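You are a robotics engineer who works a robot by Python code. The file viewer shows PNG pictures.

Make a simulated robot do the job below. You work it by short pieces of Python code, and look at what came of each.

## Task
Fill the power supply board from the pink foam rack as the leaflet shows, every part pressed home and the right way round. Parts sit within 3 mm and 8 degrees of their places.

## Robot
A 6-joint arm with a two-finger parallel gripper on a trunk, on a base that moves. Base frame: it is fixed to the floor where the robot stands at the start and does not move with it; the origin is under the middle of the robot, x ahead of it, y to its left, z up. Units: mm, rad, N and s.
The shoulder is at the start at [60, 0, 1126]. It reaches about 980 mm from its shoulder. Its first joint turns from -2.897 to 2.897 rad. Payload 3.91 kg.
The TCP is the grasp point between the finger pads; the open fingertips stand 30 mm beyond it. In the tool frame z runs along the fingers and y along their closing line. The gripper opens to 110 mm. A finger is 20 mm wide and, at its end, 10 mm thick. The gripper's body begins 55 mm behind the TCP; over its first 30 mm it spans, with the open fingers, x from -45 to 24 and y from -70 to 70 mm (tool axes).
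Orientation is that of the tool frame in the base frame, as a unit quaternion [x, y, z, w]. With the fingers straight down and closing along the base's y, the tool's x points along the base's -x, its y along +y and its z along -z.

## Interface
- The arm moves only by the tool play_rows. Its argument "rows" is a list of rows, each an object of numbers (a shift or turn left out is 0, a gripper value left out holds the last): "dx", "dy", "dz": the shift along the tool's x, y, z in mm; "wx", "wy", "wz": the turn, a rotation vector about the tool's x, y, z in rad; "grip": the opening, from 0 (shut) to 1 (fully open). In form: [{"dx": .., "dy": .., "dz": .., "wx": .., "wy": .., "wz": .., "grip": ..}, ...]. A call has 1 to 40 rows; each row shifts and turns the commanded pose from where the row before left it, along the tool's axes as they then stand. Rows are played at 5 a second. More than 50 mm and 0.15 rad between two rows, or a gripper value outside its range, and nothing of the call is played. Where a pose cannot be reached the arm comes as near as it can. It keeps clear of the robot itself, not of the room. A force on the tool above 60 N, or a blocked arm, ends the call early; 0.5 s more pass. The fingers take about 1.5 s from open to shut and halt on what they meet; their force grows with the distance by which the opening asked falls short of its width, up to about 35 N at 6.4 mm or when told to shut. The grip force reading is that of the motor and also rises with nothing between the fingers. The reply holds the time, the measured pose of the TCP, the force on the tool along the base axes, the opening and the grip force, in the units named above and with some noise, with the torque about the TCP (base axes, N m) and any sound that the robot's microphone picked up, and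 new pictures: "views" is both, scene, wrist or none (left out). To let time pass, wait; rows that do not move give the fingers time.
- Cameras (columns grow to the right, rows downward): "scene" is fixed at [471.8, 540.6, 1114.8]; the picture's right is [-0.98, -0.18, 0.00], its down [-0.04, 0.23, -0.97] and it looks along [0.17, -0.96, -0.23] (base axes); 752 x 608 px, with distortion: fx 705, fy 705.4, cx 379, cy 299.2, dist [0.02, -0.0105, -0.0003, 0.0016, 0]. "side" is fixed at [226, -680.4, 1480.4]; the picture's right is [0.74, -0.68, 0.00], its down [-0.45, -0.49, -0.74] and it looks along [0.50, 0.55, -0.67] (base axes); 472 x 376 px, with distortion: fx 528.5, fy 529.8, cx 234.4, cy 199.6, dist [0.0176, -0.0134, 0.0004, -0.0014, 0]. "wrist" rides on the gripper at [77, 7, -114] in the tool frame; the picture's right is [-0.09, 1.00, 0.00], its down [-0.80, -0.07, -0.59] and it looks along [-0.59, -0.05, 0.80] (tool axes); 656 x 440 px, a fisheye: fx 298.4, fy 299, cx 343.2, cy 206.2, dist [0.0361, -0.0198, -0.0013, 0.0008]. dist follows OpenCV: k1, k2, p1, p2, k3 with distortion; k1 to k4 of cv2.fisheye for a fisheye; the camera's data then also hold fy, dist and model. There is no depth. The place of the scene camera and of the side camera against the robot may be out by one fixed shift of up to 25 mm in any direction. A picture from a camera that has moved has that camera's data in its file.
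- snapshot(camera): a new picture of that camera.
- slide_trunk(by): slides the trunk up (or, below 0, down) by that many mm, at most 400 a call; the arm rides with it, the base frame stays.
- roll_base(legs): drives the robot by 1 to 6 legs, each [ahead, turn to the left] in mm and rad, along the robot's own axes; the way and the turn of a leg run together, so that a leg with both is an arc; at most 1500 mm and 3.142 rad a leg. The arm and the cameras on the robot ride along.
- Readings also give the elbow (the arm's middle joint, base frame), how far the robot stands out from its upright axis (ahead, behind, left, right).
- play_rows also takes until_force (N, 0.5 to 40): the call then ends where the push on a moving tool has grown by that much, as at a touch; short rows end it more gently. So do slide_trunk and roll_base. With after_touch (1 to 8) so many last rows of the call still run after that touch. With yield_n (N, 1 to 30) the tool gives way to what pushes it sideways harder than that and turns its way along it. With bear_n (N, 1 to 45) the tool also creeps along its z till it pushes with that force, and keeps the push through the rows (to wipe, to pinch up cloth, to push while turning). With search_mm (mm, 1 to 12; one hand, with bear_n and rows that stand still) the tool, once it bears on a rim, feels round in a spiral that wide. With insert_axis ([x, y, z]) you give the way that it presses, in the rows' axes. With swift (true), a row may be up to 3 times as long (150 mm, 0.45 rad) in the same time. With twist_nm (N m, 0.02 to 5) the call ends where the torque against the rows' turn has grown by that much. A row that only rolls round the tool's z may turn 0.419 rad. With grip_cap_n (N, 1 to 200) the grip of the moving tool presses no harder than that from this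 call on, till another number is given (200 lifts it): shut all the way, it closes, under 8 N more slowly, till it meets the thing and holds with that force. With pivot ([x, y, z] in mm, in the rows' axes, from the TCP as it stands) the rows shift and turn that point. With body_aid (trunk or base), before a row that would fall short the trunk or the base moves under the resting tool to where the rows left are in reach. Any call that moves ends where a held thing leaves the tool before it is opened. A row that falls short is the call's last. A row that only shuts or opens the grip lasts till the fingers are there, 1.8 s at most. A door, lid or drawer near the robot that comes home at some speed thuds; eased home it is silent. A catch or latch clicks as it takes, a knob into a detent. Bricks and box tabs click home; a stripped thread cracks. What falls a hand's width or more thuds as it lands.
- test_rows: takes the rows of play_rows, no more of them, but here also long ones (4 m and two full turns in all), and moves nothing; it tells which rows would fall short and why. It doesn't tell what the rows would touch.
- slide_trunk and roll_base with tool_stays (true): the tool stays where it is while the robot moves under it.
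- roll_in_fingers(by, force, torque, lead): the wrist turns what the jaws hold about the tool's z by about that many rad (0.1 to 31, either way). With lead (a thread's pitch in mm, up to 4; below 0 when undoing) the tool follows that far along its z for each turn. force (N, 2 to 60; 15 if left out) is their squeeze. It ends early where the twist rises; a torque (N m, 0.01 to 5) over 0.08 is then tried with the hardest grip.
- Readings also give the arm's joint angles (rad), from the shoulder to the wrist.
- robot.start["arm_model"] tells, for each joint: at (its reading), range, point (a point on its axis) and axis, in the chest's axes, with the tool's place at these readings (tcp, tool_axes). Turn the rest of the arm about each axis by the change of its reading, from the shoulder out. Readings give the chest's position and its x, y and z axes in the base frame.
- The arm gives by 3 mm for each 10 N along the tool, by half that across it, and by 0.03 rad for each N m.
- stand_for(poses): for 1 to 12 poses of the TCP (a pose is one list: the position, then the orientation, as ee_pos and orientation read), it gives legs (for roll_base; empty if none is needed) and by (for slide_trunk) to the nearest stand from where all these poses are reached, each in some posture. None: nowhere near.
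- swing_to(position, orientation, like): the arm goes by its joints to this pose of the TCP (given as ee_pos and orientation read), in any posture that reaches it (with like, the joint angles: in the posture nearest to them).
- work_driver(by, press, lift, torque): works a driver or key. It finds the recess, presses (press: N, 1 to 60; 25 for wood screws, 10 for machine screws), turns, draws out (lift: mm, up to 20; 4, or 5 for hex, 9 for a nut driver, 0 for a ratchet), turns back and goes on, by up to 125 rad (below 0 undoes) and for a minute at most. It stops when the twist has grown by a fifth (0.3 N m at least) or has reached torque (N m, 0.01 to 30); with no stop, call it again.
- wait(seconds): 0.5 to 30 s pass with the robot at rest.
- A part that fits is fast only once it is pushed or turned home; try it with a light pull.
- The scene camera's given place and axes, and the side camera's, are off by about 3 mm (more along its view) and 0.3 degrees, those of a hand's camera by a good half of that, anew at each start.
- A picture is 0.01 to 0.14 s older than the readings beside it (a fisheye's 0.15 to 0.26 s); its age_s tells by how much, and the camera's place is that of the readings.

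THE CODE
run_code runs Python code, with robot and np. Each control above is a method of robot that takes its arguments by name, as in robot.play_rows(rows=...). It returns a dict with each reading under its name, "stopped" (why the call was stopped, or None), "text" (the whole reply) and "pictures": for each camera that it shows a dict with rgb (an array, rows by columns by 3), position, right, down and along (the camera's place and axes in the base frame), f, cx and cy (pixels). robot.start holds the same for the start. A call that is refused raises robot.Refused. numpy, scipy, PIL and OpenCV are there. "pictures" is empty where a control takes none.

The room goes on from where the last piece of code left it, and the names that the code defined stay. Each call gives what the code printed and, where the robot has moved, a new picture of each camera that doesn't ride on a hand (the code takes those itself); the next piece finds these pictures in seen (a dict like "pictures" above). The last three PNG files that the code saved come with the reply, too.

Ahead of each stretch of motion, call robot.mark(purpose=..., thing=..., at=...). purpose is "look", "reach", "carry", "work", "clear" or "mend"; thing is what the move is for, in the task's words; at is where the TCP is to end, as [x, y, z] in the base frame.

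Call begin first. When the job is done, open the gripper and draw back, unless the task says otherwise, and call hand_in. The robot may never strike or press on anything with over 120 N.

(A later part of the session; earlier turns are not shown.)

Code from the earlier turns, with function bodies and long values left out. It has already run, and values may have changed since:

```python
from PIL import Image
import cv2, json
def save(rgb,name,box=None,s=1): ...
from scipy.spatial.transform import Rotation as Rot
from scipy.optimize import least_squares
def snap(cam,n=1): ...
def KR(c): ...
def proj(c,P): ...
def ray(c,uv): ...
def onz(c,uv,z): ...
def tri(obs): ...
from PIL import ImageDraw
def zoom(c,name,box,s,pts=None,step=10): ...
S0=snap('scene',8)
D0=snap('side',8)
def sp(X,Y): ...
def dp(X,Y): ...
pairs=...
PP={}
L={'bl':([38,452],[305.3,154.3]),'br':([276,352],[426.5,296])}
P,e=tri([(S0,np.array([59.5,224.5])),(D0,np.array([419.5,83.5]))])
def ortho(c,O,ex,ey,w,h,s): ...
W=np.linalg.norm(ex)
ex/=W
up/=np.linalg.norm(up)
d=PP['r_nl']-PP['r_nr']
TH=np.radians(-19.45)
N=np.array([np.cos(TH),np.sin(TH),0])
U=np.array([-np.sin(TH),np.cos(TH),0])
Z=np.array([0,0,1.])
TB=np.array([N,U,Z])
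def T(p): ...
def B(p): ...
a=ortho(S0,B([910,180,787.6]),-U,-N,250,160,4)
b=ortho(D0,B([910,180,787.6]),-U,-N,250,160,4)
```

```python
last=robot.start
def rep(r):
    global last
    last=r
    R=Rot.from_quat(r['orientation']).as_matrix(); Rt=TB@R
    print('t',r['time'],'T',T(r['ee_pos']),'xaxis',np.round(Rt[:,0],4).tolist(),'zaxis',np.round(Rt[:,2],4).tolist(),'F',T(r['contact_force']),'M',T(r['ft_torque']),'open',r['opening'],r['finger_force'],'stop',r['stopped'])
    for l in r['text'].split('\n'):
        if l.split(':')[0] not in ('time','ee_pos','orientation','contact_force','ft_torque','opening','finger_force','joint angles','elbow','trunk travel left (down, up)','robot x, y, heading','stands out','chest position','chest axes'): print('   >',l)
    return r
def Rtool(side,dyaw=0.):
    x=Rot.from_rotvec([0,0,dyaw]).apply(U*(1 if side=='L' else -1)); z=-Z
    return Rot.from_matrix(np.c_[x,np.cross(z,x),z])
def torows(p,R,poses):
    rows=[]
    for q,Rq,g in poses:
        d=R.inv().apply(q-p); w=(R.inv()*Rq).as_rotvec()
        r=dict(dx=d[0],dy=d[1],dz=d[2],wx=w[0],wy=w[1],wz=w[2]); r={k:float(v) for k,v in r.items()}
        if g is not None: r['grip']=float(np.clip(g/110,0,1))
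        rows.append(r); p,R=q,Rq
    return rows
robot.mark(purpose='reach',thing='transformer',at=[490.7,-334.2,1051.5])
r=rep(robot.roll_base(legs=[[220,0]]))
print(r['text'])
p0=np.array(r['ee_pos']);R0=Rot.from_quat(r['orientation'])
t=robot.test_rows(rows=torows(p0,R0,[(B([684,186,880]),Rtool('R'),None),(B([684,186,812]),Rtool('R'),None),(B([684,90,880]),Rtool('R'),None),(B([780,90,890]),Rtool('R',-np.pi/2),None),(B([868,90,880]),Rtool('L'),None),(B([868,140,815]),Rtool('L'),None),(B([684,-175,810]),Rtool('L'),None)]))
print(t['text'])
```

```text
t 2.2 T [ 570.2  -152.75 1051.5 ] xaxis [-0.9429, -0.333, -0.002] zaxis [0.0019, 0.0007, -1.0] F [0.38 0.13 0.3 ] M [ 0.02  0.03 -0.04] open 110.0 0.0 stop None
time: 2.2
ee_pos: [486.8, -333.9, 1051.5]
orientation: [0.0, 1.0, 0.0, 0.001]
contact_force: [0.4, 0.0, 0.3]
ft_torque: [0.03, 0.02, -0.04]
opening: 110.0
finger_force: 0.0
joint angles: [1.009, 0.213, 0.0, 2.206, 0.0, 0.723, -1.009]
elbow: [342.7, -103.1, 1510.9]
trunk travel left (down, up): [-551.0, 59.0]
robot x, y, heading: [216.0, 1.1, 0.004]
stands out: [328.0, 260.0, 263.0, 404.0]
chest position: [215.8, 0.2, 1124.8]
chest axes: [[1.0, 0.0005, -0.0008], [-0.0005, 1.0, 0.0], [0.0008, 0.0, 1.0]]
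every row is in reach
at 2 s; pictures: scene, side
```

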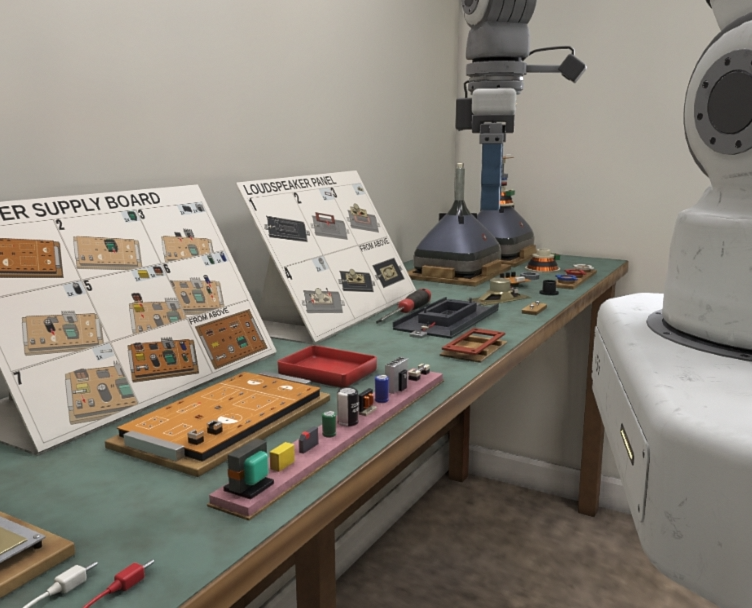

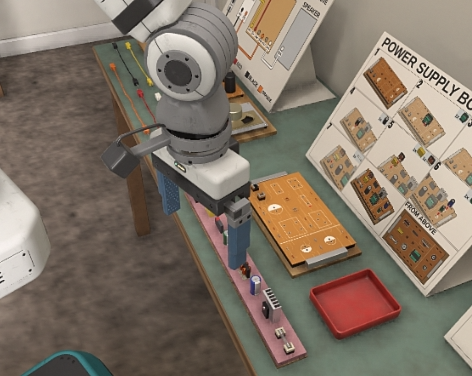

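```python
S1=snap('scene',6);D1=snap('side',6);r1=last
def Ryaw(a):  # a: degrees; 0 = camera toward the robot, +90 camera on the right, -90 on the left
    x=Rot.from_rotvec([0,0,np.radians(a)]).apply(-N); z=-Z
    return Rot.from_matrix(np.c_[x,np.cross(z,x),z])
def yawof(R):
    x=T(R.apply([1,0,0])); return np.degrees(np.arctan2(-x[1],-x[0]))
cmd={'p':T(last['ee_pos']),'R':Rot.from_quat(last['orientation']),'g':110.}
def sync():
    cmd['p']=T(last['ee_pos']);cmd['R']=Rot.from_quat(last['orientation'])
def blend(W,rad):
    W=[np.array(w,float) for w in W]; out=[W[0]]
    for i in range(1,len(W)-1):
        a,b,c=W[i-1],W[i],W[i+1];la=np.linalg.norm(b-a);lc=np.linalg.norm(c-b)
        ra=min(rad,la*(.5 if i>1 else .9));rc=min(rad,lc*(.5 if i<len(W)-2 else .9))
        s=b+(a-b)/la*ra;e=b+(c-b)/lc*rc
        for t in np.linspace(0,1,15): out.append((1-t)**2*s+2*t*(1-t)*b+t*t*e)
    out.append(W[-1]);return np.array(out)
def plan(W,yaw=None,g=None,step=32,rad=25,yspan=(0,1),gspan=(0,1),nmin=3):
    C=blend([cmd['p']]+list(W),rad);s=np.r_[0,np.cumsum(np.linalg.norm(np.diff(C,axis=0),axis=1))];Lg=s[-1]
    y0=yawof(cmd['R'])
    for n in range(max(nmin,int(np.ceil(np.sqrt(Lg/2.5)))),41):
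        t=np.arange(1,n+1)/n; f=.25*t+.75*(t*t*(3-2*t))
        P=np.array([np.interp(f*Lg,s,C[:,k]) for k in range(3)]).T
        fy=np.clip((t-yspan[0])/(yspan[1]-yspan[0]),0,1);fy=.6*fy+.4*fy*fy*(3-2*fy)
        fg=np.clip((t-gspan[0])/(gspan[1]-gspan[0]),0,1)
        poses=[(B(P[i]),cmd['R'] if yaw is None else Ryaw(y0+(yaw-y0)*fy[i]),None if g is None else cmd['g']+(g-cmd['g'])*fg[i]) for i in range(n)]
        rows=torows(B(cmd['p']),cmd['R'],poses)
        if max(np.linalg.norm([r['dx'],r['dy'],r['dz']]) for r in rows)<=step and max(np.linalg.norm([r['wx'],r['wy'],r['wz']]) for r in rows)<=.145: break
    return rows,poses
def go(W,yaw=None,g=None,opts={},**k):
    rows,poses=plan(W,yaw,g,**k)
    r=rep(robot.play_rows(rows=rows,**opts))
    cmd['p']=T(poses[-1][0]);cmd['R']=poses[-1][1]
    if g is not None: cmd['g']=g
    print('   rows',len(rows),'err',T(r['ee_pos'])-cmd['p'],'roterr deg',np.degrees(T((Rot.from_quat(r['orientation'])*cmd['R'].inv()).as_rotvec())))
    if r['stopped']: sync()
    return r
def mark(p,thing,at): robot.mark(purpose=p,thing=thing,at=[float(v) for v in B(at)])
V={}
def look(name,n=6,fixed=True):
    V[name]={'w':snap('wrist',n),'r':last}
    if fixed: V[name]['s']=snap('scene',4);V[name]['d']=snap('side',4)
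    return V[name]['w']
mark('reach','transformer',[684,186,815])
go([[680,50,915]],yaw=90,g=70)
w=look('v1');save(w['rgb'],'a.png',None,2)
print({a:b for a,b in w.items() if a!='rgb'})
```

```text
t 5.0 T [680.05  48.83 913.  ] xaxis [0.0013, -1.0, 0.0061] zaxis [-0.0018, -0.0061, -1.0] F [-1.27  0.29  0.1 ] M [0.03 0.04 0.01] open 69.8 0.1 stop None
   > joints allow a turn about the tool's z of: [4.712, -1.222]
   rows 12 err [ 0.05 -1.17 -2.  ] roterr deg [-0.35  0.1   0.07]
{'position': array([ 625.5, -250.5, 1027.6]), 'right': array([-0.91,  0.41,  0.  ]), 'down': array([0.34, 0.73, 0.59]), 'along': array([ 0.24,  0.54, -0.81]), 'f': 298.4, 'cx': 343.2, 'cy': 206.2, 'fy': 299.0, 'dist': array([ 0.04, -0.02, -0.  ,  0.  ]), 'model': 'fisheye', 'age_s': 0.242}
at 5 s; pictures: scene, side, a.png
```

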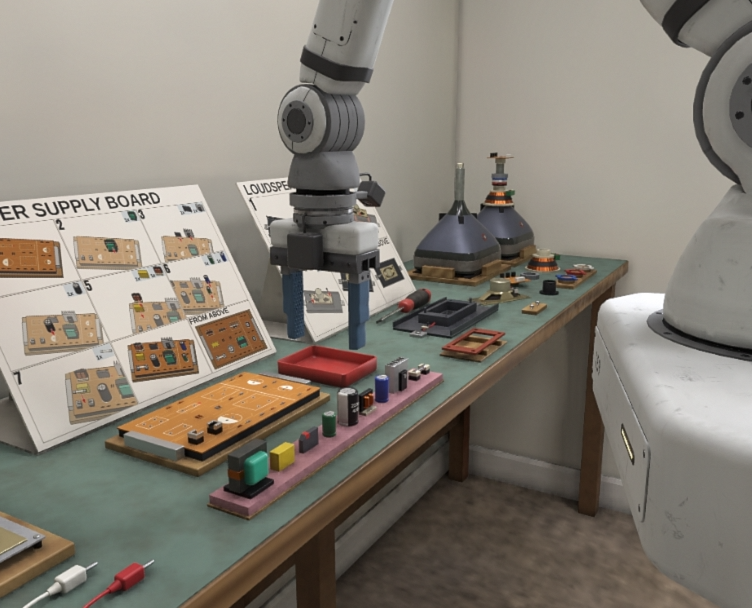

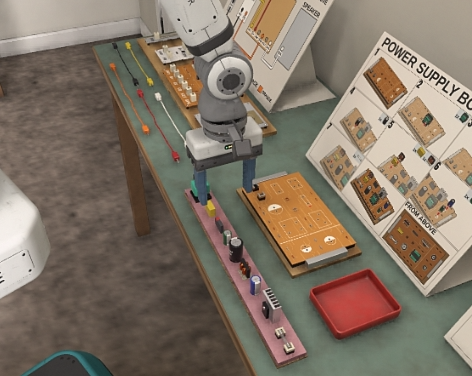

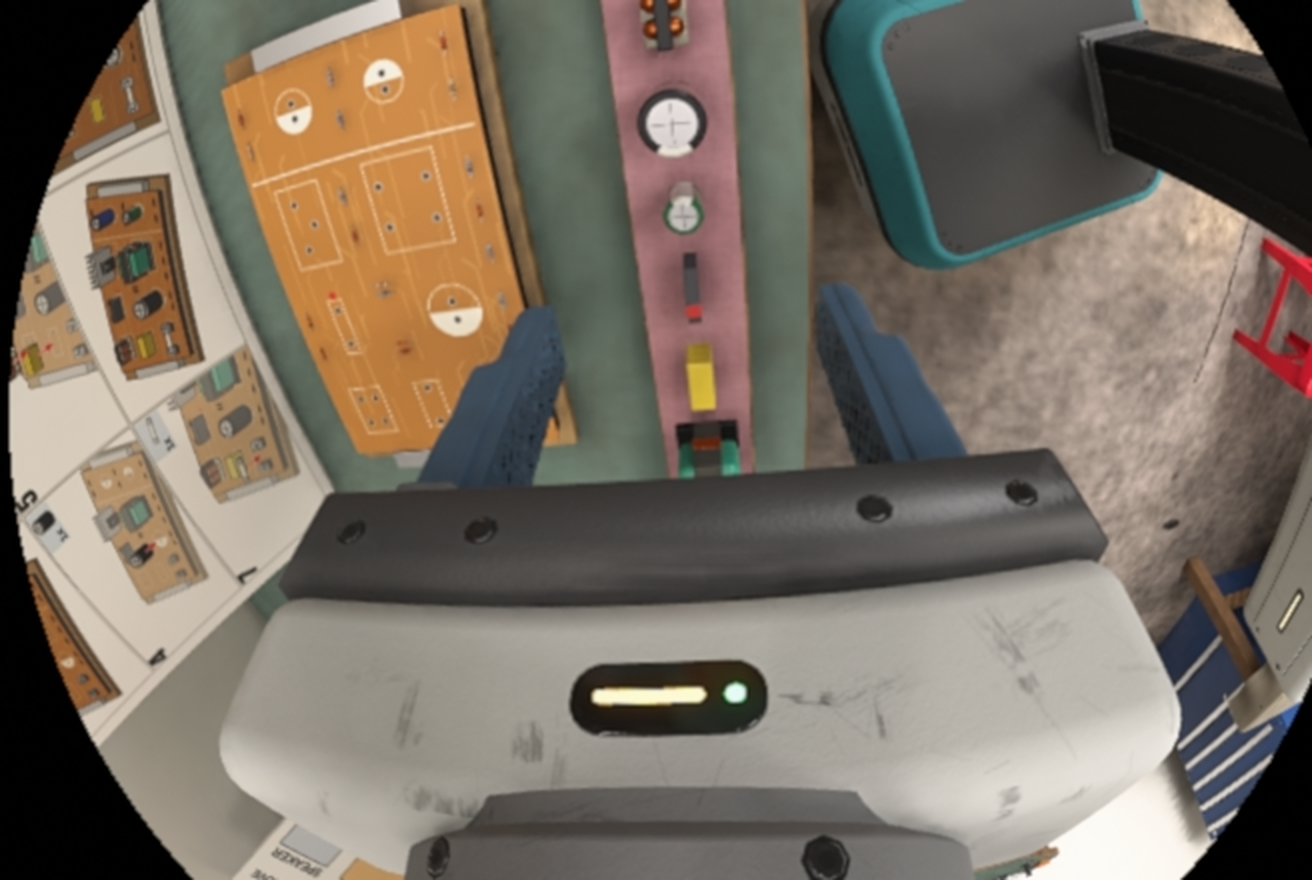

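```python
def blob(c,uv,r=3,ch=0):
    im=c['rgb'][...,ch].astype(float);u,v=uv
    x0,y0=int(round(u)),int(round(v))
    sub=cv2.GaussianBlur(im,(0,0),.7)[y0-r:y0+r+1,x0-r:x0+r+1];j,i=np.unravel_index(sub.argmin(),sub.shape);x0+=i-r;y0+=j-r
    sub=im[y0-r:y0+r+1,x0-r:x0+r+1];Y,X=np.mgrid[y0-r:y0+r+1,x0-r:x0+r+1]
    bg=np.percentile(sub,65);wt=np.clip(bg-sub-.25*(bg-sub.min()),0,None)
    return np.array([(wt*X).sum(),(wt*Y).sum()])/wt.sum()
H1={'T1':(436,217),'T2':(390,227),'T3':(378,187),'T4':(426,176),'C1':(458,320),'C2':(452,301),'G1':(385,89),'G2':(382,75),'B1':(295,119),'B2':(291,104),'H1':(309,250),'H2':(294,205),'H3':(314,224),'R1':(351,344),'R2':(338,311),'K1':(369,420),'K2':(383,420),'K3':(359,398),'K4':(374,398),'Y2':(429,390)}
w=V['v1']['w'];V['v1']['h']={k:blob(w,np.array(v)/2-.25) for k,v in H1.items()}
for k,uv in V['v1']['h'].items(): print(k,uv,T(onz(w,uv,782)))
def toolpts(r,P): return np.array(r['ee_pos'])+Rot.from_quat(r['orientation']).apply(P)
tips=lambda o:[[sx*10,sy*o/2,30] for sx in(-1,1) for sy in(-1,1)]
zoom(w,'a.png',(230,120,470,250),6,pts=proj(w,toolpts(last,tips(69.8))))
zoom(w,'b.png',(290,0,400,240),6)
zoom(V['v1']['s'],'c.png',(265,240,390,360),8,pts=proj(V['v1']['s'],toolpts(last,tips(69.8))))
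```

```text
T1 [217.99 108.44] [789.86  34.74 782.  ]
T2 [194.39 113.23] [814.57  34.92 782.  ]
T3 [188.62  93.07] [814.67  15.25 782.  ]
T4 [212.49  87.55] [790.07  15.07 782.  ]
C1 [228.36 159.38] [793.86  85.98 782.  ]
C2 [225.65 150.25] [793.83  76.14 782.  ]
G1 [192.11  44.24] [799.75 -26.49 782.  ]
G2 [190.23  36.14] [799.9  -33.83 782.  ]
B1 [146.94  59.07] [848.99 -26.06 782.  ]
B2 [144.97  51.58] [849.11 -33.41 782.  ]
H1 [154.28 124.69] [862.97  37.39 782.  ]
H2 [146.56 102.26] [863.39  13.59 782.  ]
H3 [156.73 111.82] [855.05  25.39 782.  ]
R1 [175.05 171.55] [858.82  91.36 782.  ]
R2 [168.52 154.91] [858.92  71.71 782.  ]
K1 [185.26 210.77] [867.2  141.65 782.  ]
K2 [192.4  210.02] [857.28 141.43 782.  ]
K3 [179.99 199.26] [867.35 125.73 782.  ]
K4 [187.36 198.48] [857.29 125.67 782.  ]
Y2 [213.11 193.42] [823.3  122.53 782.  ]
at 5 s; pictures: a.png, b.png, c.png
```

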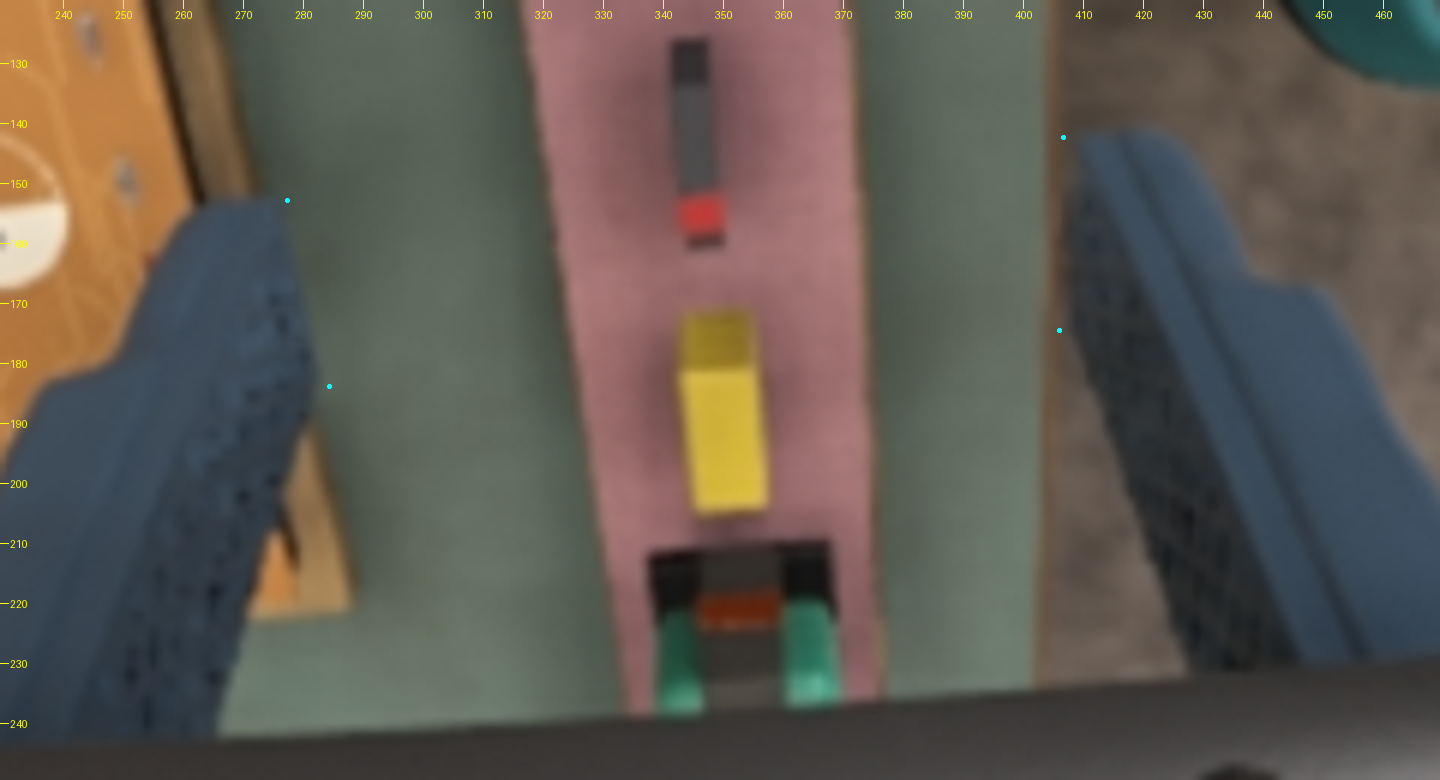

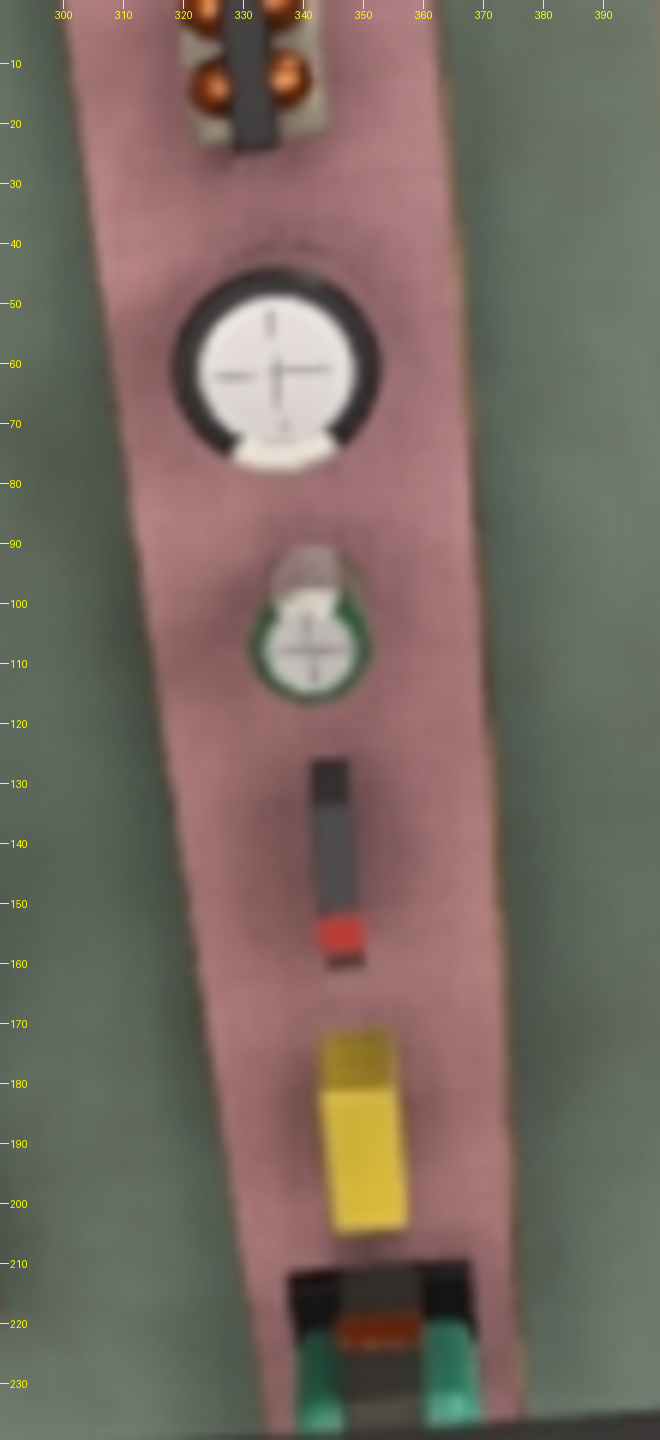

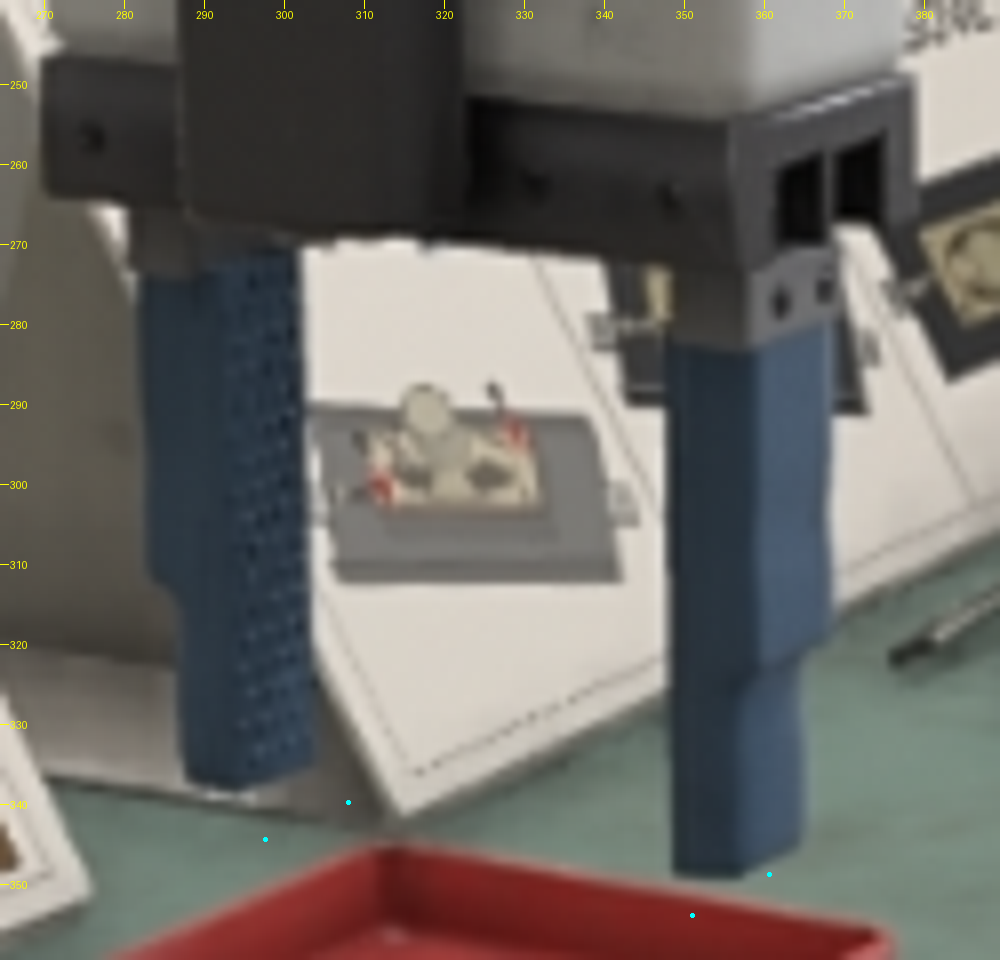

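```python
go([[681,186,862]],g=54)
w=look('v2');save(w['rgb'],'a.png',None,2)
zoom(w,'b.png',(270,90,420,240),7)
zoom(V['v2']['s'],'c.png',(190,370,330,525),7,pts=proj(V['v2']['s'],toolpts(last,tips(last['opening']))))
```

```text
t 7.2 T [679.71 185.84 860.4 ] xaxis [0.0013, -1.0, 0.0061] zaxis [-0.0018, -0.0061, -1.0] F [ 0.03 -0.09  0.4 ] M [0.01 0.   0.01] open 52.9 0.0 stop None
   > joints allow a turn about the tool's z of: [4.363, -1.571]
   rows 8 err [-1.29 -0.16 -1.6 ] roterr deg [-0.35  0.1   0.07]
at 7 s; pictures: scene, side, a.png, b.png, c.png
```

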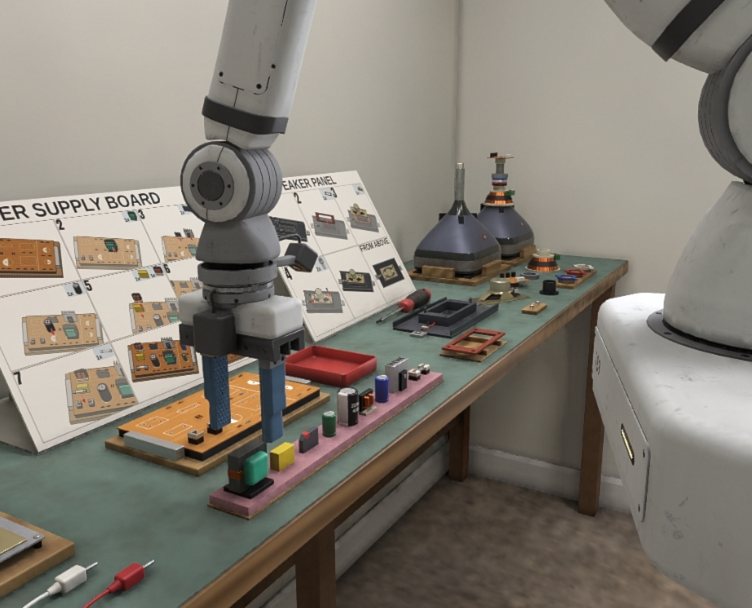

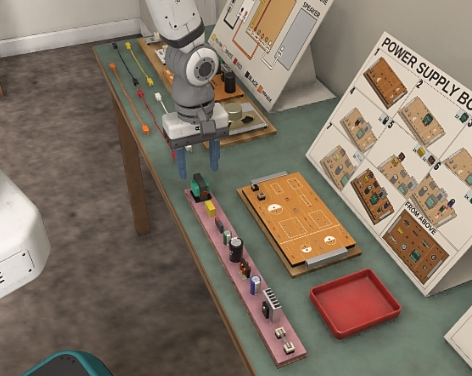

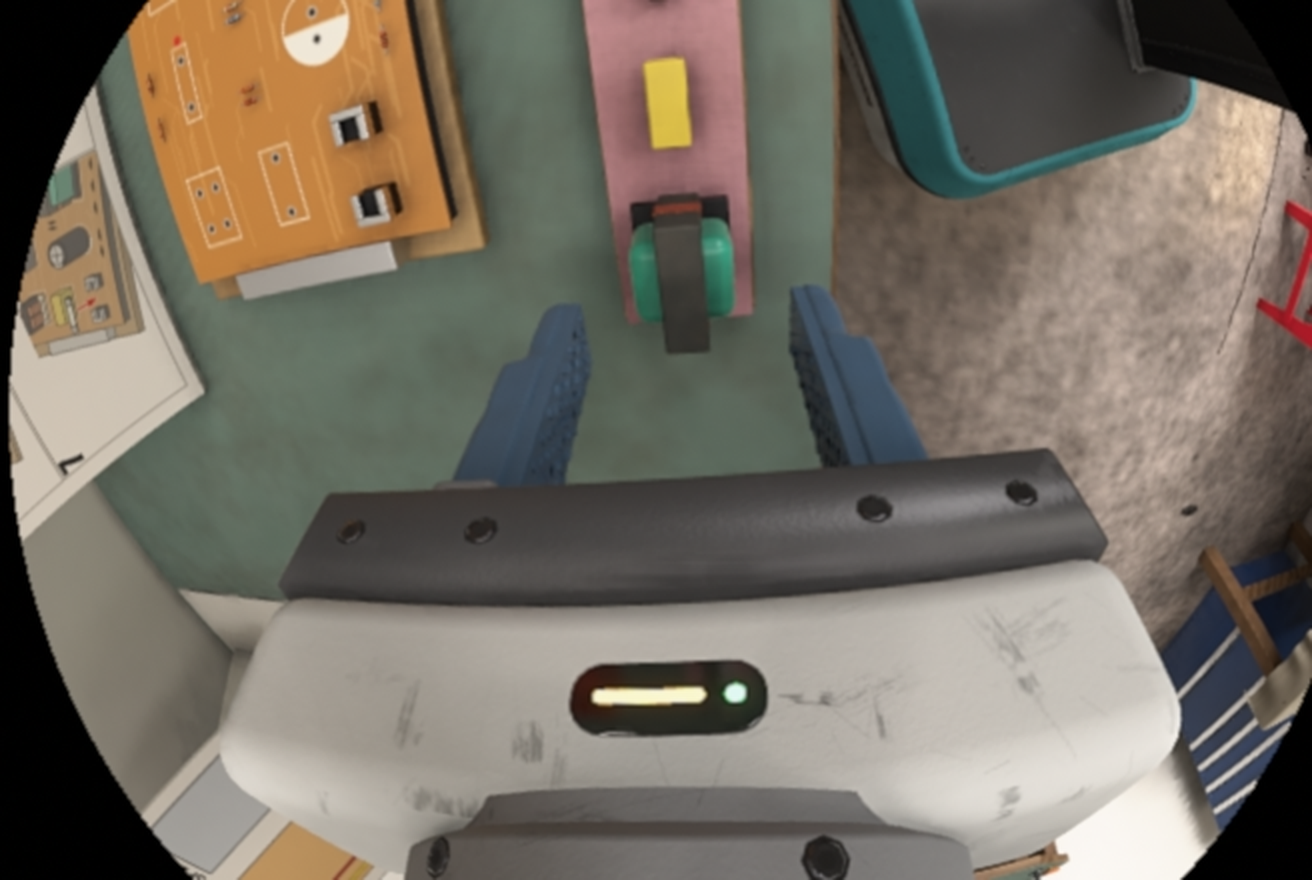

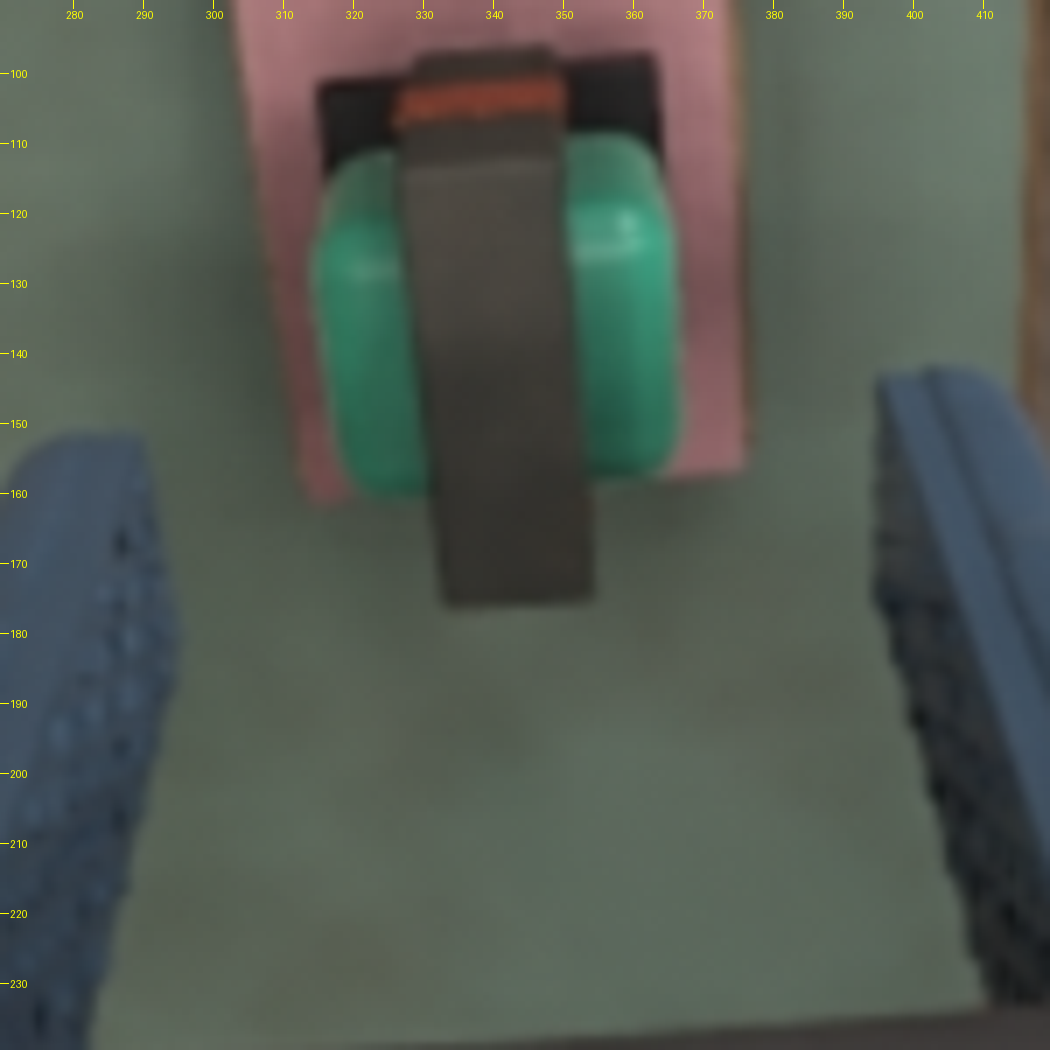

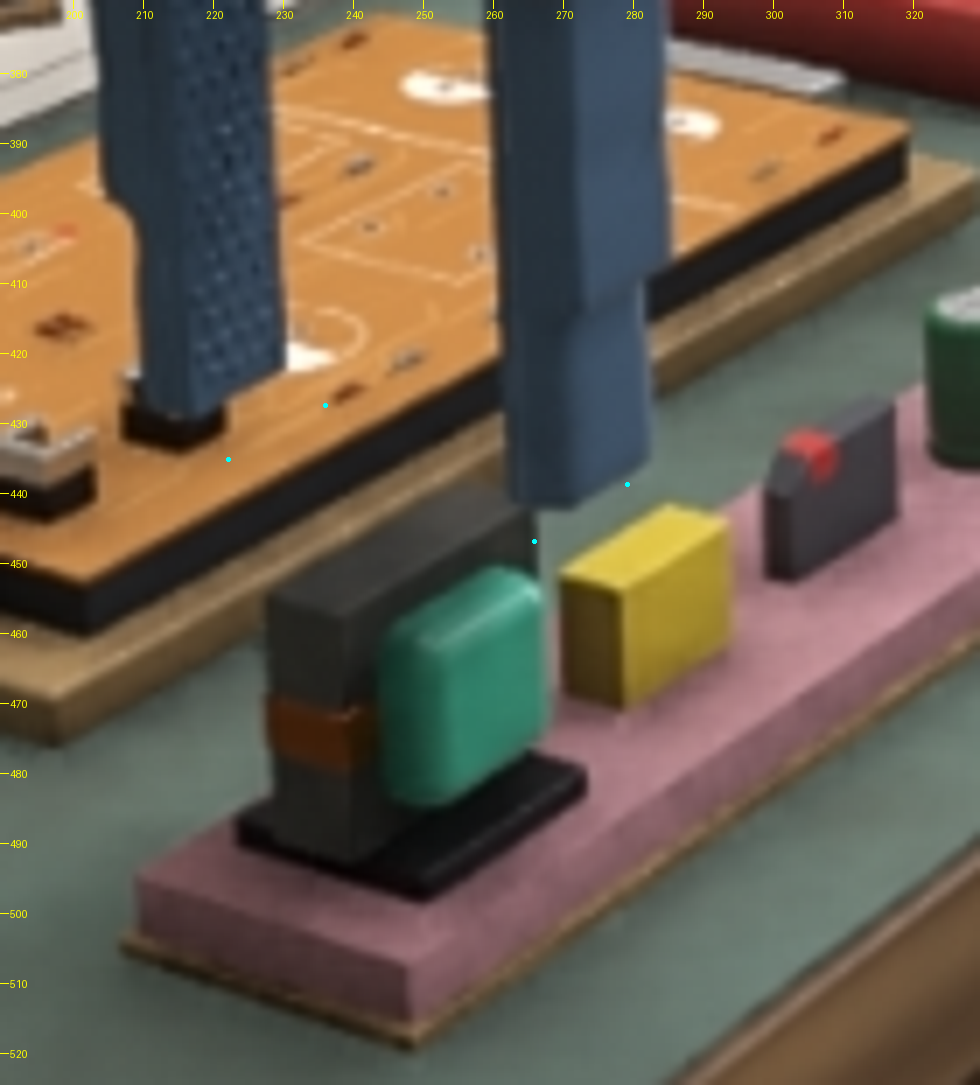

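```python
def zp(box,s): return lambda X,Y: np.array([box[0]+X/s-.5,box[1]+Y/s-.5])
w=V['v2']['w']
H2={'C1':(317,39),'C2':(311,12),'R1':(191,107),'R2':(181,61),'K1':(212,229),'K2':(227,224),'K3':(200,193),'K4':(215,187),'Y2':(276,158),'Y1':(291,211)}
V['v2']['h']={k:blob(w,np.array(v)/2-.25) for k,v in H2.items()}
for k in H2:
    if k in V['v1']['h']:
        P,e=tri([(V[v]['w'],V[v]['h'][k]) for v in('v1','v2')]);print(k,T(P),e)
SH={'C1':(548,361),'Y1':(321,413),'Y2':(381,384),'T1':(673,305),'T2':(611,289),'T3':(653,270),'T4':(716,282),'R1':(370,323),'R2':(417,301),'H1':(487,262),'K1':(216,377),'K2':(241,384),'K3':(259,358),'K4':(283,365)}
DH={'C1':(520,287),'Y1':(522,177),'Y2':(546,207),'T1':(572,378),'T2':(632,361),'T3':(657,395),'T4':(598,414),'R1':(665,233),'R2':(691,265),'H1':(743,321),'H2':(776,362),'H3':(740,347),'K1':(626,154),'K2':(606,159),'K3':(643,175),'K4':(623,182)}
SH={k:blob(S0,sp(*v),2) for k,v in SH.items()};DH={k:blob(D0,dp(*v),2) for k,v in DH.items()}
SH['C1']=sp(548,361);DH['C1']=dp(520,287)
OBS=[]  # (view,key,uv,sigma)
for k,v in SH.items(): OBS.append(('S',k,v,.3))
for k,v in DH.items(): OBS.append(('D',k,v,.3))
for k in ('b_nl','b_fl','b_fr','b_nr','r_nl','r_nr','bigtop','gtop','btop','ytop','ttop'):
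    OBS+= [('S',k,sp(*pairs[k][0]),.4),('D',k,dp(*pairs[k][1]),.4)]
z1=zp((290,0),6);z2=zp((270,90),7)
OBS+=[('v1','bigtop',z1(277,372),.3),('v1','gtop',z1(311,650),.3),('v1','ytop',z1(364,1163),.4),('v2','ytop',np.array([667.5,104.5])/2-.25,.6)]
for v in('v1','v2'):
    for k,uv in V[v]['h'].items(): OBS.append((v,k,uv,.15))
HOLES=list(H1)+['Y1']
def adj(c,x):
    K,R=KR(c);c=dict(c);c['position']=c['position']+x[:3]@R
    R2=Rot.from_rotvec(x[3:6]).as_matrix().T@R;c['right'],c['down'],c['along']=R2;return c
CAL={'w':np.zeros(6),'S':np.zeros(6),'D':np.zeros(6)};PT={}
z3=zp((190,370),7);z4=zp((265,240),8)
# fingertip observations: (camera view, reading, tool point, uv, sigma)
FO=[('v2',V['v2']['r'],[10,0,30],(z2(145,433)+z2(877,373))/2,.7)]
def bundle(verbose=True):
    views=sorted({o[0] for o in OBS}-{'S','D'});keys=sorted({o[1] for o in OBS})
    base={'S':S0,'D':D0,**{v:V[v]['w'] for v in views}}
    for k in keys:
        if k not in PT:
            ob=[(base[o[0]],o[2]) for o in OBS if o[1]==k]
            PT[k]=T(onz(*ob[-1],781) if k in HOLES else tri(ob)[0])
    G={v:([keys.index(o[1]) for o in OBS if o[0]==v],np.array([o[2] for o in OBS if o[0]==v]),np.array([o[3] for o in OBS if o[0]==v])[:,None]) for v in base}
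    hi=[keys.index(k) for k in keys if k in HOLES];nv=len(views)
    def cams(x):
        C={'S':adj(S0,x[6:12]),'D':adj(D0,x[12:18])}
        for i,v in enumerate(views): C[v]=adj(base[v],x[:6]+x[19+6*i:25+6*i])
        return C
    def f(x):
        C=cams(x);P=x[19+6*nv:].reshape(-1,3);PB=B(P);r=[]
        for v,(idx,uv,sg) in G.items(): r.append(((proj(C[v],PB[idx])-uv)/sg).ravel())
        for v,rd,tp,uv,sg in FO: r.append((proj(C[v],toolpts(rd,tp))-uv)/sg)
        r.append(x[:6]/np.r_[[1.5]*3,[.003]*3]);r.append(x[6:12]/np.r_[[15]*3,[.005]*3]);r.append(x[12:18]/np.r_[[15]*3,[.005]*3])
        r.append((x[19:19+6*nv].reshape(-1,6)/np.r_[[.25]*3,[.0007]*3]).ravel());r.append((P[hi,2]-x[18])/.03)
        return np.concatenate(r)
    x0=np.r_[CAL['w'],CAL['S'],CAL['D'],781,np.zeros(6*nv),np.concatenate([PT[k] for k in keys])]
    s=least_squares(f,x0,x_scale='jac',loss='soft_l1',f_scale=2,max_nfev=30);x=s.x
    CAL.update(w=x[:6],S=x[6:12],D=x[12:18],zb=x[18],C=cams(x))
    for k,p in zip(keys,x[19+6*nv:].reshape(-1,3)): PT[k]=p
    print('rms',np.sqrt(np.mean(s.fun**2)),'zb',x[18],'w',x[:3],np.degrees(x[3:6]),'S',x[6:9],np.degrees(x[9:12]),'D',x[12:15],np.degrees(x[15:18]))
    for i,v in enumerate(views): print(v,T(x[19+6*i:22+6*i]@KR(base[v])[1]),np.degrees(x[22+6*i:25+6*i]))
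    if verbose:
        for k in keys: print(k,PT[k])
bundle()
C=CAL['C']
for uv in [(404,167),(561,157),(596,602),(443,610)]: print(T(onz(C['v2'],z2(*uv),PT['ttop'][2])))
for uv in [(315,82),(655,51)]: print(T(onz(C['v2'],z2(*uv),PT['r_nl'][2])))
zoom(V['v2']['s'],'c.png',(190,370,330,525),7,pts=proj(C['S'],toolpts(last,tips(last['opening']))))
zoom(w,'b.png',(270,90,420,240),7,pts=proj(C['v2'],toolpts(last,tips(last['opening']))))
zoom(w,'a.png',(150,35,225,125),12)
```

```text
C1 [795.04  86.82 780.62] [array([-0.4,  0.2]), array([ 0.6, -0.3])]
C2 [794.91  76.84 780.79] [array([-0.4,  0.2]), array([ 0.6, -0.3])]
R1 [859.66  91.79 781.77] [array([-0.4,  0.3]), array([ 0.6, -0.4])]
R2 [859.5   71.95 782.1 ] [array([-0.4,  0.3]), array([ 0.6, -0.4])]
K1 [868.17 142.26 782.02] [array([-0.5,  0.5]), array([ 0.7, -0.7])]
K2 [858.59 142.34 781.63] [array([-0.6,  0.5]), array([ 0.8, -0.7])]
K3 [868.38 126.36 781.89] [array([-0.5,  0.5]), array([ 0.7, -0.6])]
K4 [858.47 126.41 781.74] [array([-0.6,  0.5]), array([ 0.8, -0.7])]
Y2 [824.76 123.66 780.82] [array([-0.5,  0.4]), array([ 0.7, -0.5])]
rms 0.5141177180275353 zb 780.8588497761539 w [-1.46 -1.53 -0.46] [-0.18  0.17  0.24] S [ 3.86  8.44 11.39] [ 0.09 -0.1   0.04] D [-1.45  9.69 10.47] [ 0.02 -0.07 -0.02]
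v1 [-0.01  0.1   0.32] [-0.05 -0.05  0.04]
v2 [ 0.04 -0.16 -0.34] [ 0.04  0.07 -0.02]
B1 [849.45 -26.97 780.86]
B2 [849.53 -34.33 780.86]
C1 [794.85  85.77 780.86]
C2 [794.77  75.84 780.86]
G1 [800.28 -27.27 780.86]
G2 [800.39 -34.62 780.86]
H1 [863.8   36.53 780.86]
H2 [864.07  12.69 780.86]
H3 [855.81  24.55 780.86]
K1 [868.86 141.22 780.86]
K2 [858.99 141.21 780.86]
K3 [868.89 125.27 780.86]
K4 [858.93 125.31 780.86]
R1 [859.88  90.68 780.86]
R2 [859.9   70.92 780.86]
T1 [790.69  34.22 780.86]
T2 [815.38  34.22 780.86]
T3 [815.4   14.55 780.86]
T4 [790.79  14.38 780.86]
Y1 [824.73 144.23 780.86]
Y2 [824.61 122.38 780.86]
b_fl [887.73 163.05 781.17]
b_fr [889.25 -53.7  780.97]
b_nl [761.29 161.48 780.15]
b_nr [761.08 -54.35 780.81]
bigtop [681.79   3.93 811.09]
btop [681.49 -75.55 803.61]
gtop [681.54  43.28 797.94]
r_nl [657.77 211.27 770.96]
r_nr [ 657.99 -208.15  771.84]
ttop [681.38 182.42 812.02]
ytop [681.08 130.44 790.65]
[687.   162.44 812.02]
[674.32 162.76 812.02]
[674.37 204.7  812.02]
[688.2  204.28 812.02]
[698.03 166.15 770.96]
[664.2  166.03 770.96]
at 7 s; pictures: c.png, b.png, a.png
```

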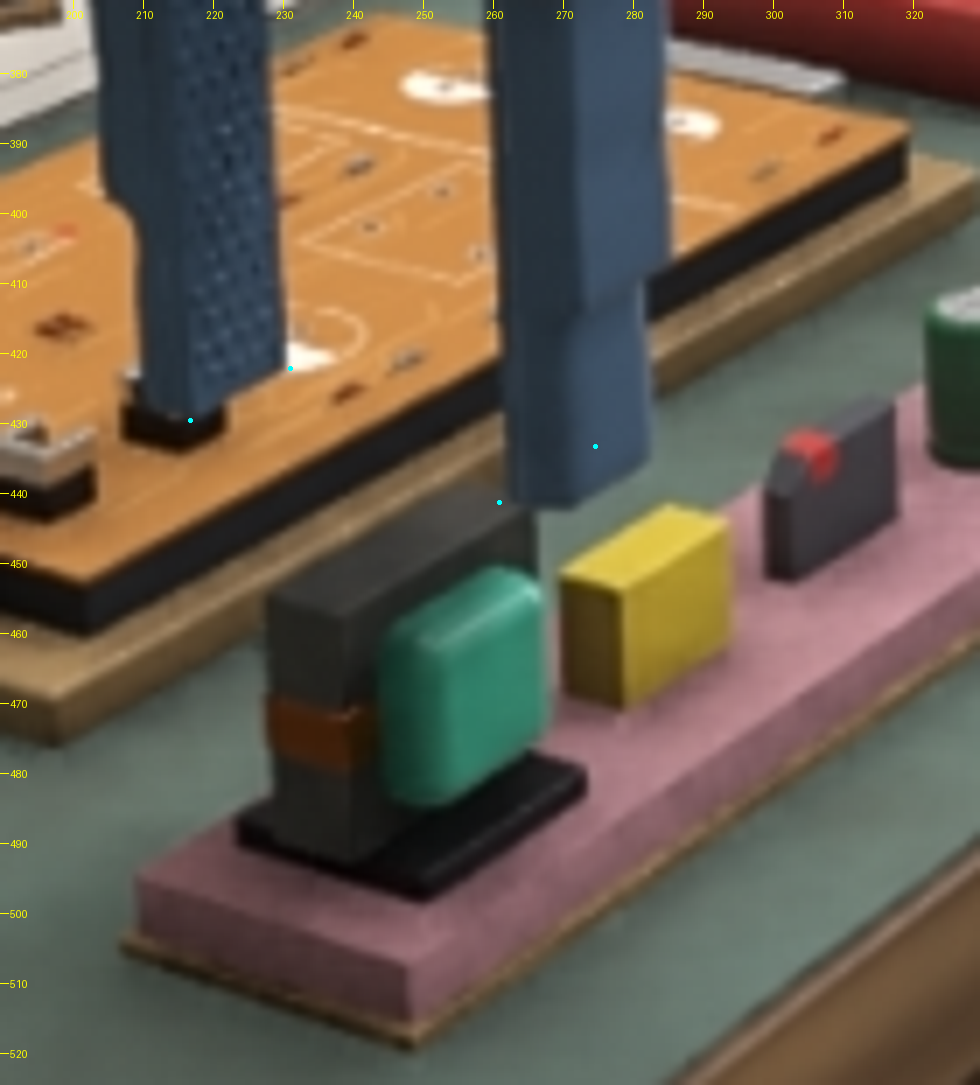

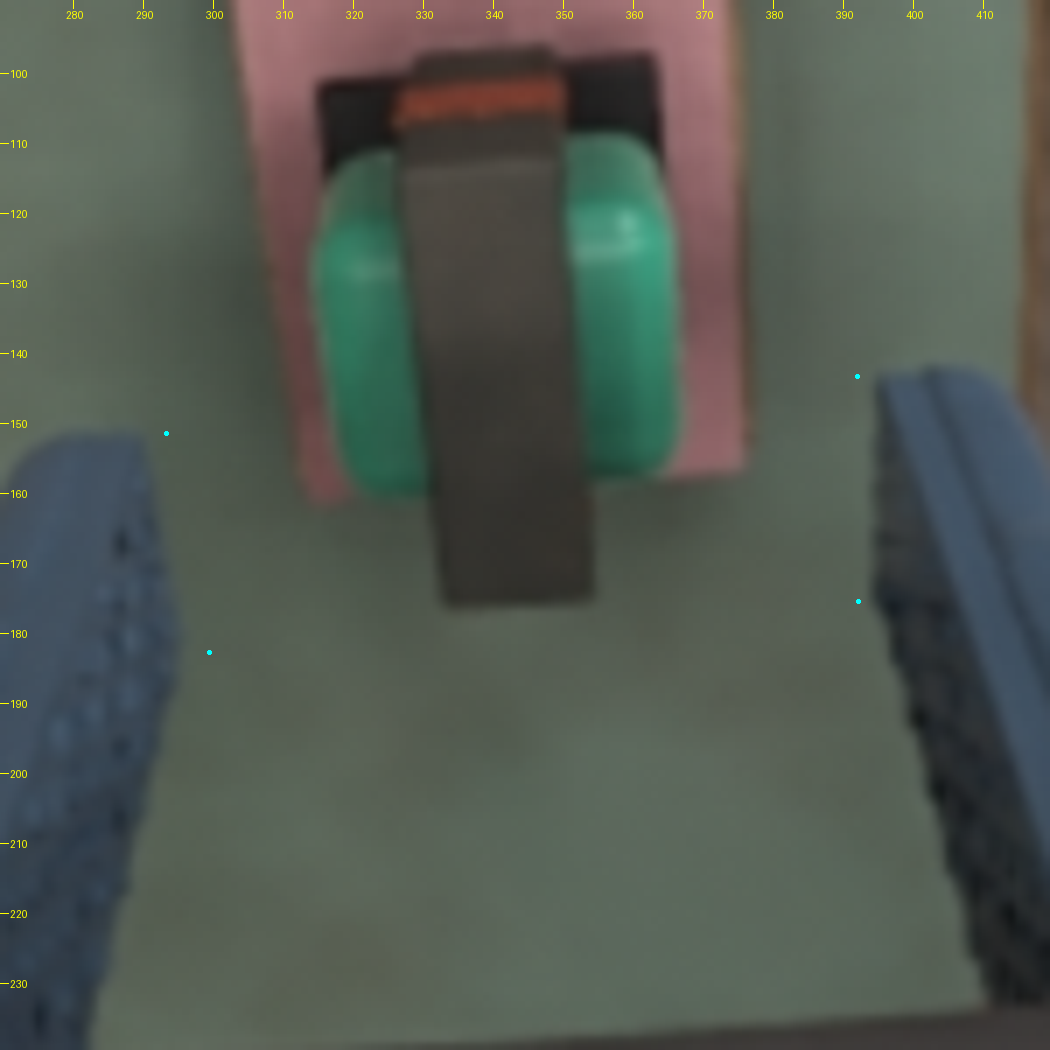

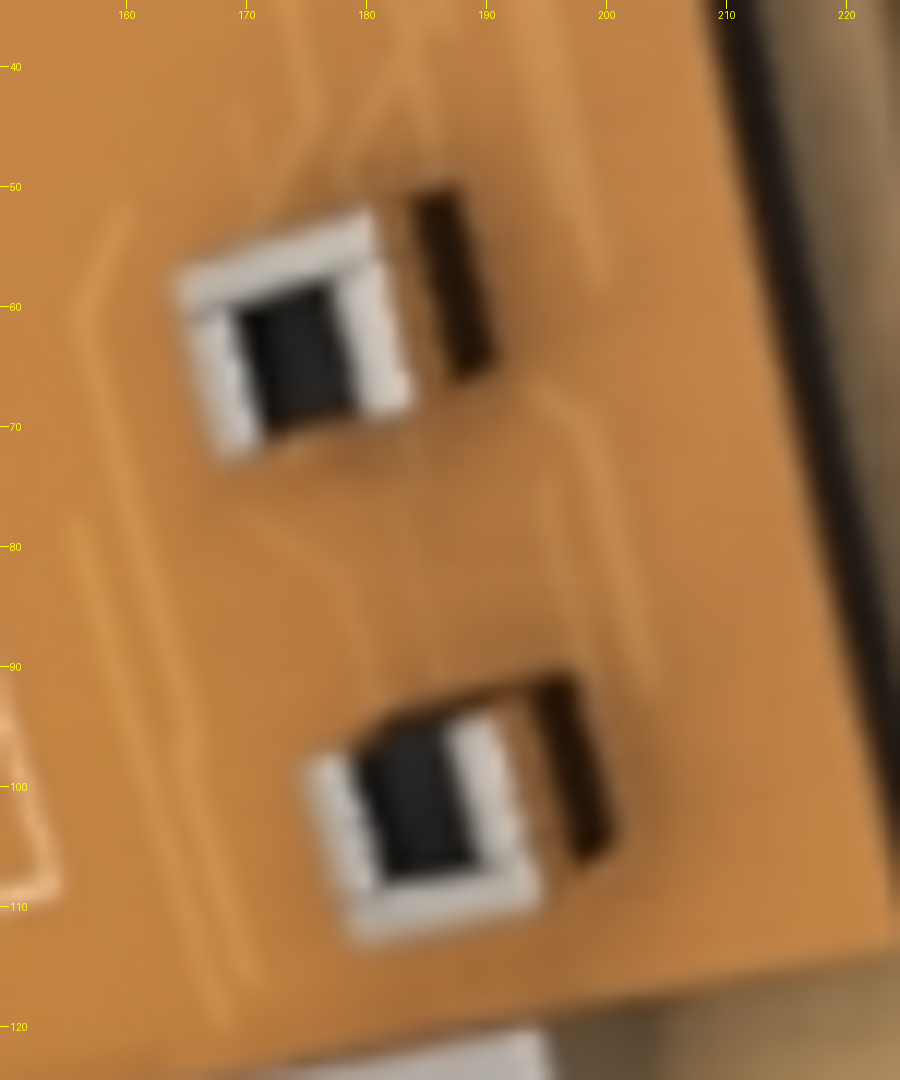

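```python
for i in range(8):
    s=robot.snapshot(camera='wrist');p=s['pictures']['wrist'];print(p['position'].tolist(),p['along'].tolist(),p['right'].tolist())
print(s['text'],s['taken'])
for v in ('v1','v2'):
    r=V[v]['r'];c=V[v]['w'];R=Rot.from_quat(r['orientation'])
    print(r['text']);print(R.inv().apply(c['position']-r['ee_pos']),np.round(R.inv().apply(KR(c)[1]),4).tolist())
r=robot.start;c=r['pictures']['wrist'];R=Rot.from_quat(r['orientation']);print(R.inv().apply(c['position']-r['ee_pos']),np.round(R.inv().apply(KR(c)[1]),4).tolist())
```

```text
[671.3, -120.0, 975.6] [0.2432, 0.5382, -0.807] [-0.9108, 0.413, 0.001]
[671.3, -120.0, 975.6] [0.2432, 0.5382, -0.807] [-0.9108, 0.413, 0.001]
[671.3, -120.0, 975.6] [0.2432, 0.5382, -0.807] [-0.9108, 0.413, 0.001]
[671.3, -120.0, 975.6] [0.2432, 0.5382, -0.807] [-0.9108, 0.413, 0.001]
[671.3, -120.0, 975.6] [0.2432, 0.5382, -0.807] [-0.9108, 0.413, 0.001]
[671.3, -120.0, 975.6] [0.2432, 0.5382, -0.807] [-0.9108, 0.413, 0.001]
[671.3, -120.0, 975.6] [0.2432, 0.5382, -0.807] [-0.9108, 0.413, 0.001]
[671.3, -120.0, 975.6] [0.2432, 0.5382, -0.807] [-0.9108, 0.413, 0.001]
taken 
time: 5.0
ee_pos: [657.5, -180.4, 913.0]
orientation: [-0.578, 0.816, -0.001, -0.003]
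contact_force: [-1.1, 0.7, 0.1]
ft_torque: [0.04, 0.03, 0.01]
opening: 69.8
finger_force: 0.1
joint angles: [0.44, 0.557, 0.0, 2.187, -0.014, 0.398, -1.66]
elbow: [493.9, -105.1, 1445.2]
joints allow a turn about the tool's z of: [4.712, -1.222]
trunk travel left (down, up): [-551.0, 59.0]
robot x, y, heading: [216.0, 1.1, 0.004]
stands out: [502.0, 260.0, 263.0, 278.0]
chest position: [215.1, -0.9, 1126.9]
chest axes: [[1.0, 0.0006, -0.0002], [-0.0006, 1.0, 0.0002], [0.0002, -0.0002, 1.0]]
[  77.44    7.14 -114.12] [[-0.0896, 0.996, 0.0008], [-0.8001, -0.0715, -0.5956], [-0.5931, -0.054, 0.8033]]
time: 7.2
ee_pos: [702.8, -51.1, 860.4]
orientation: [-0.578, 0.816, -0.001, -0.003]
contact_force: [0.0, -0.1, 0.4]
ft_torque: [0.01, 0.0, 0.01]
opening: 52.9
finger_force: 0.0
joint angles: [0.117, 0.696, 0.0, 2.149, -0.016, 0.3, -1.335]
elbow: [559.2, -34.1, 1407.8]
joints allow a turn about the tool's z of: [4.363, -1.571]
trunk travel left (down, up): [-551.0, 59.0]
robot x, y, heading: [216.0, 1.1, 0.004]
stands out: [548.0, 260.0, 263.0, 263.0]
chest position: [215.1, -0.7, 1126.9]
chest axes: [[1.0, 0.0006, -0.0002], [-0.0006, 1.0, 0.0], [0.0002, 0.0, 1.0]]
[  76.14    7.07 -114.73] [[-0.0874, 0.9962, 0.0003], [-0.8002, -0.07, -0.5956], [-0.5933, -0.0523, 0.8033]]
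[  77.57    6.5  -113.56] [[-0.0875, 0.9962, 0.0009], [-0.8035, -0.07, -0.5912], [-0.5889, -0.0524, 0.8065]]
at 7 s; pictures: none, as the robot has not moved
```

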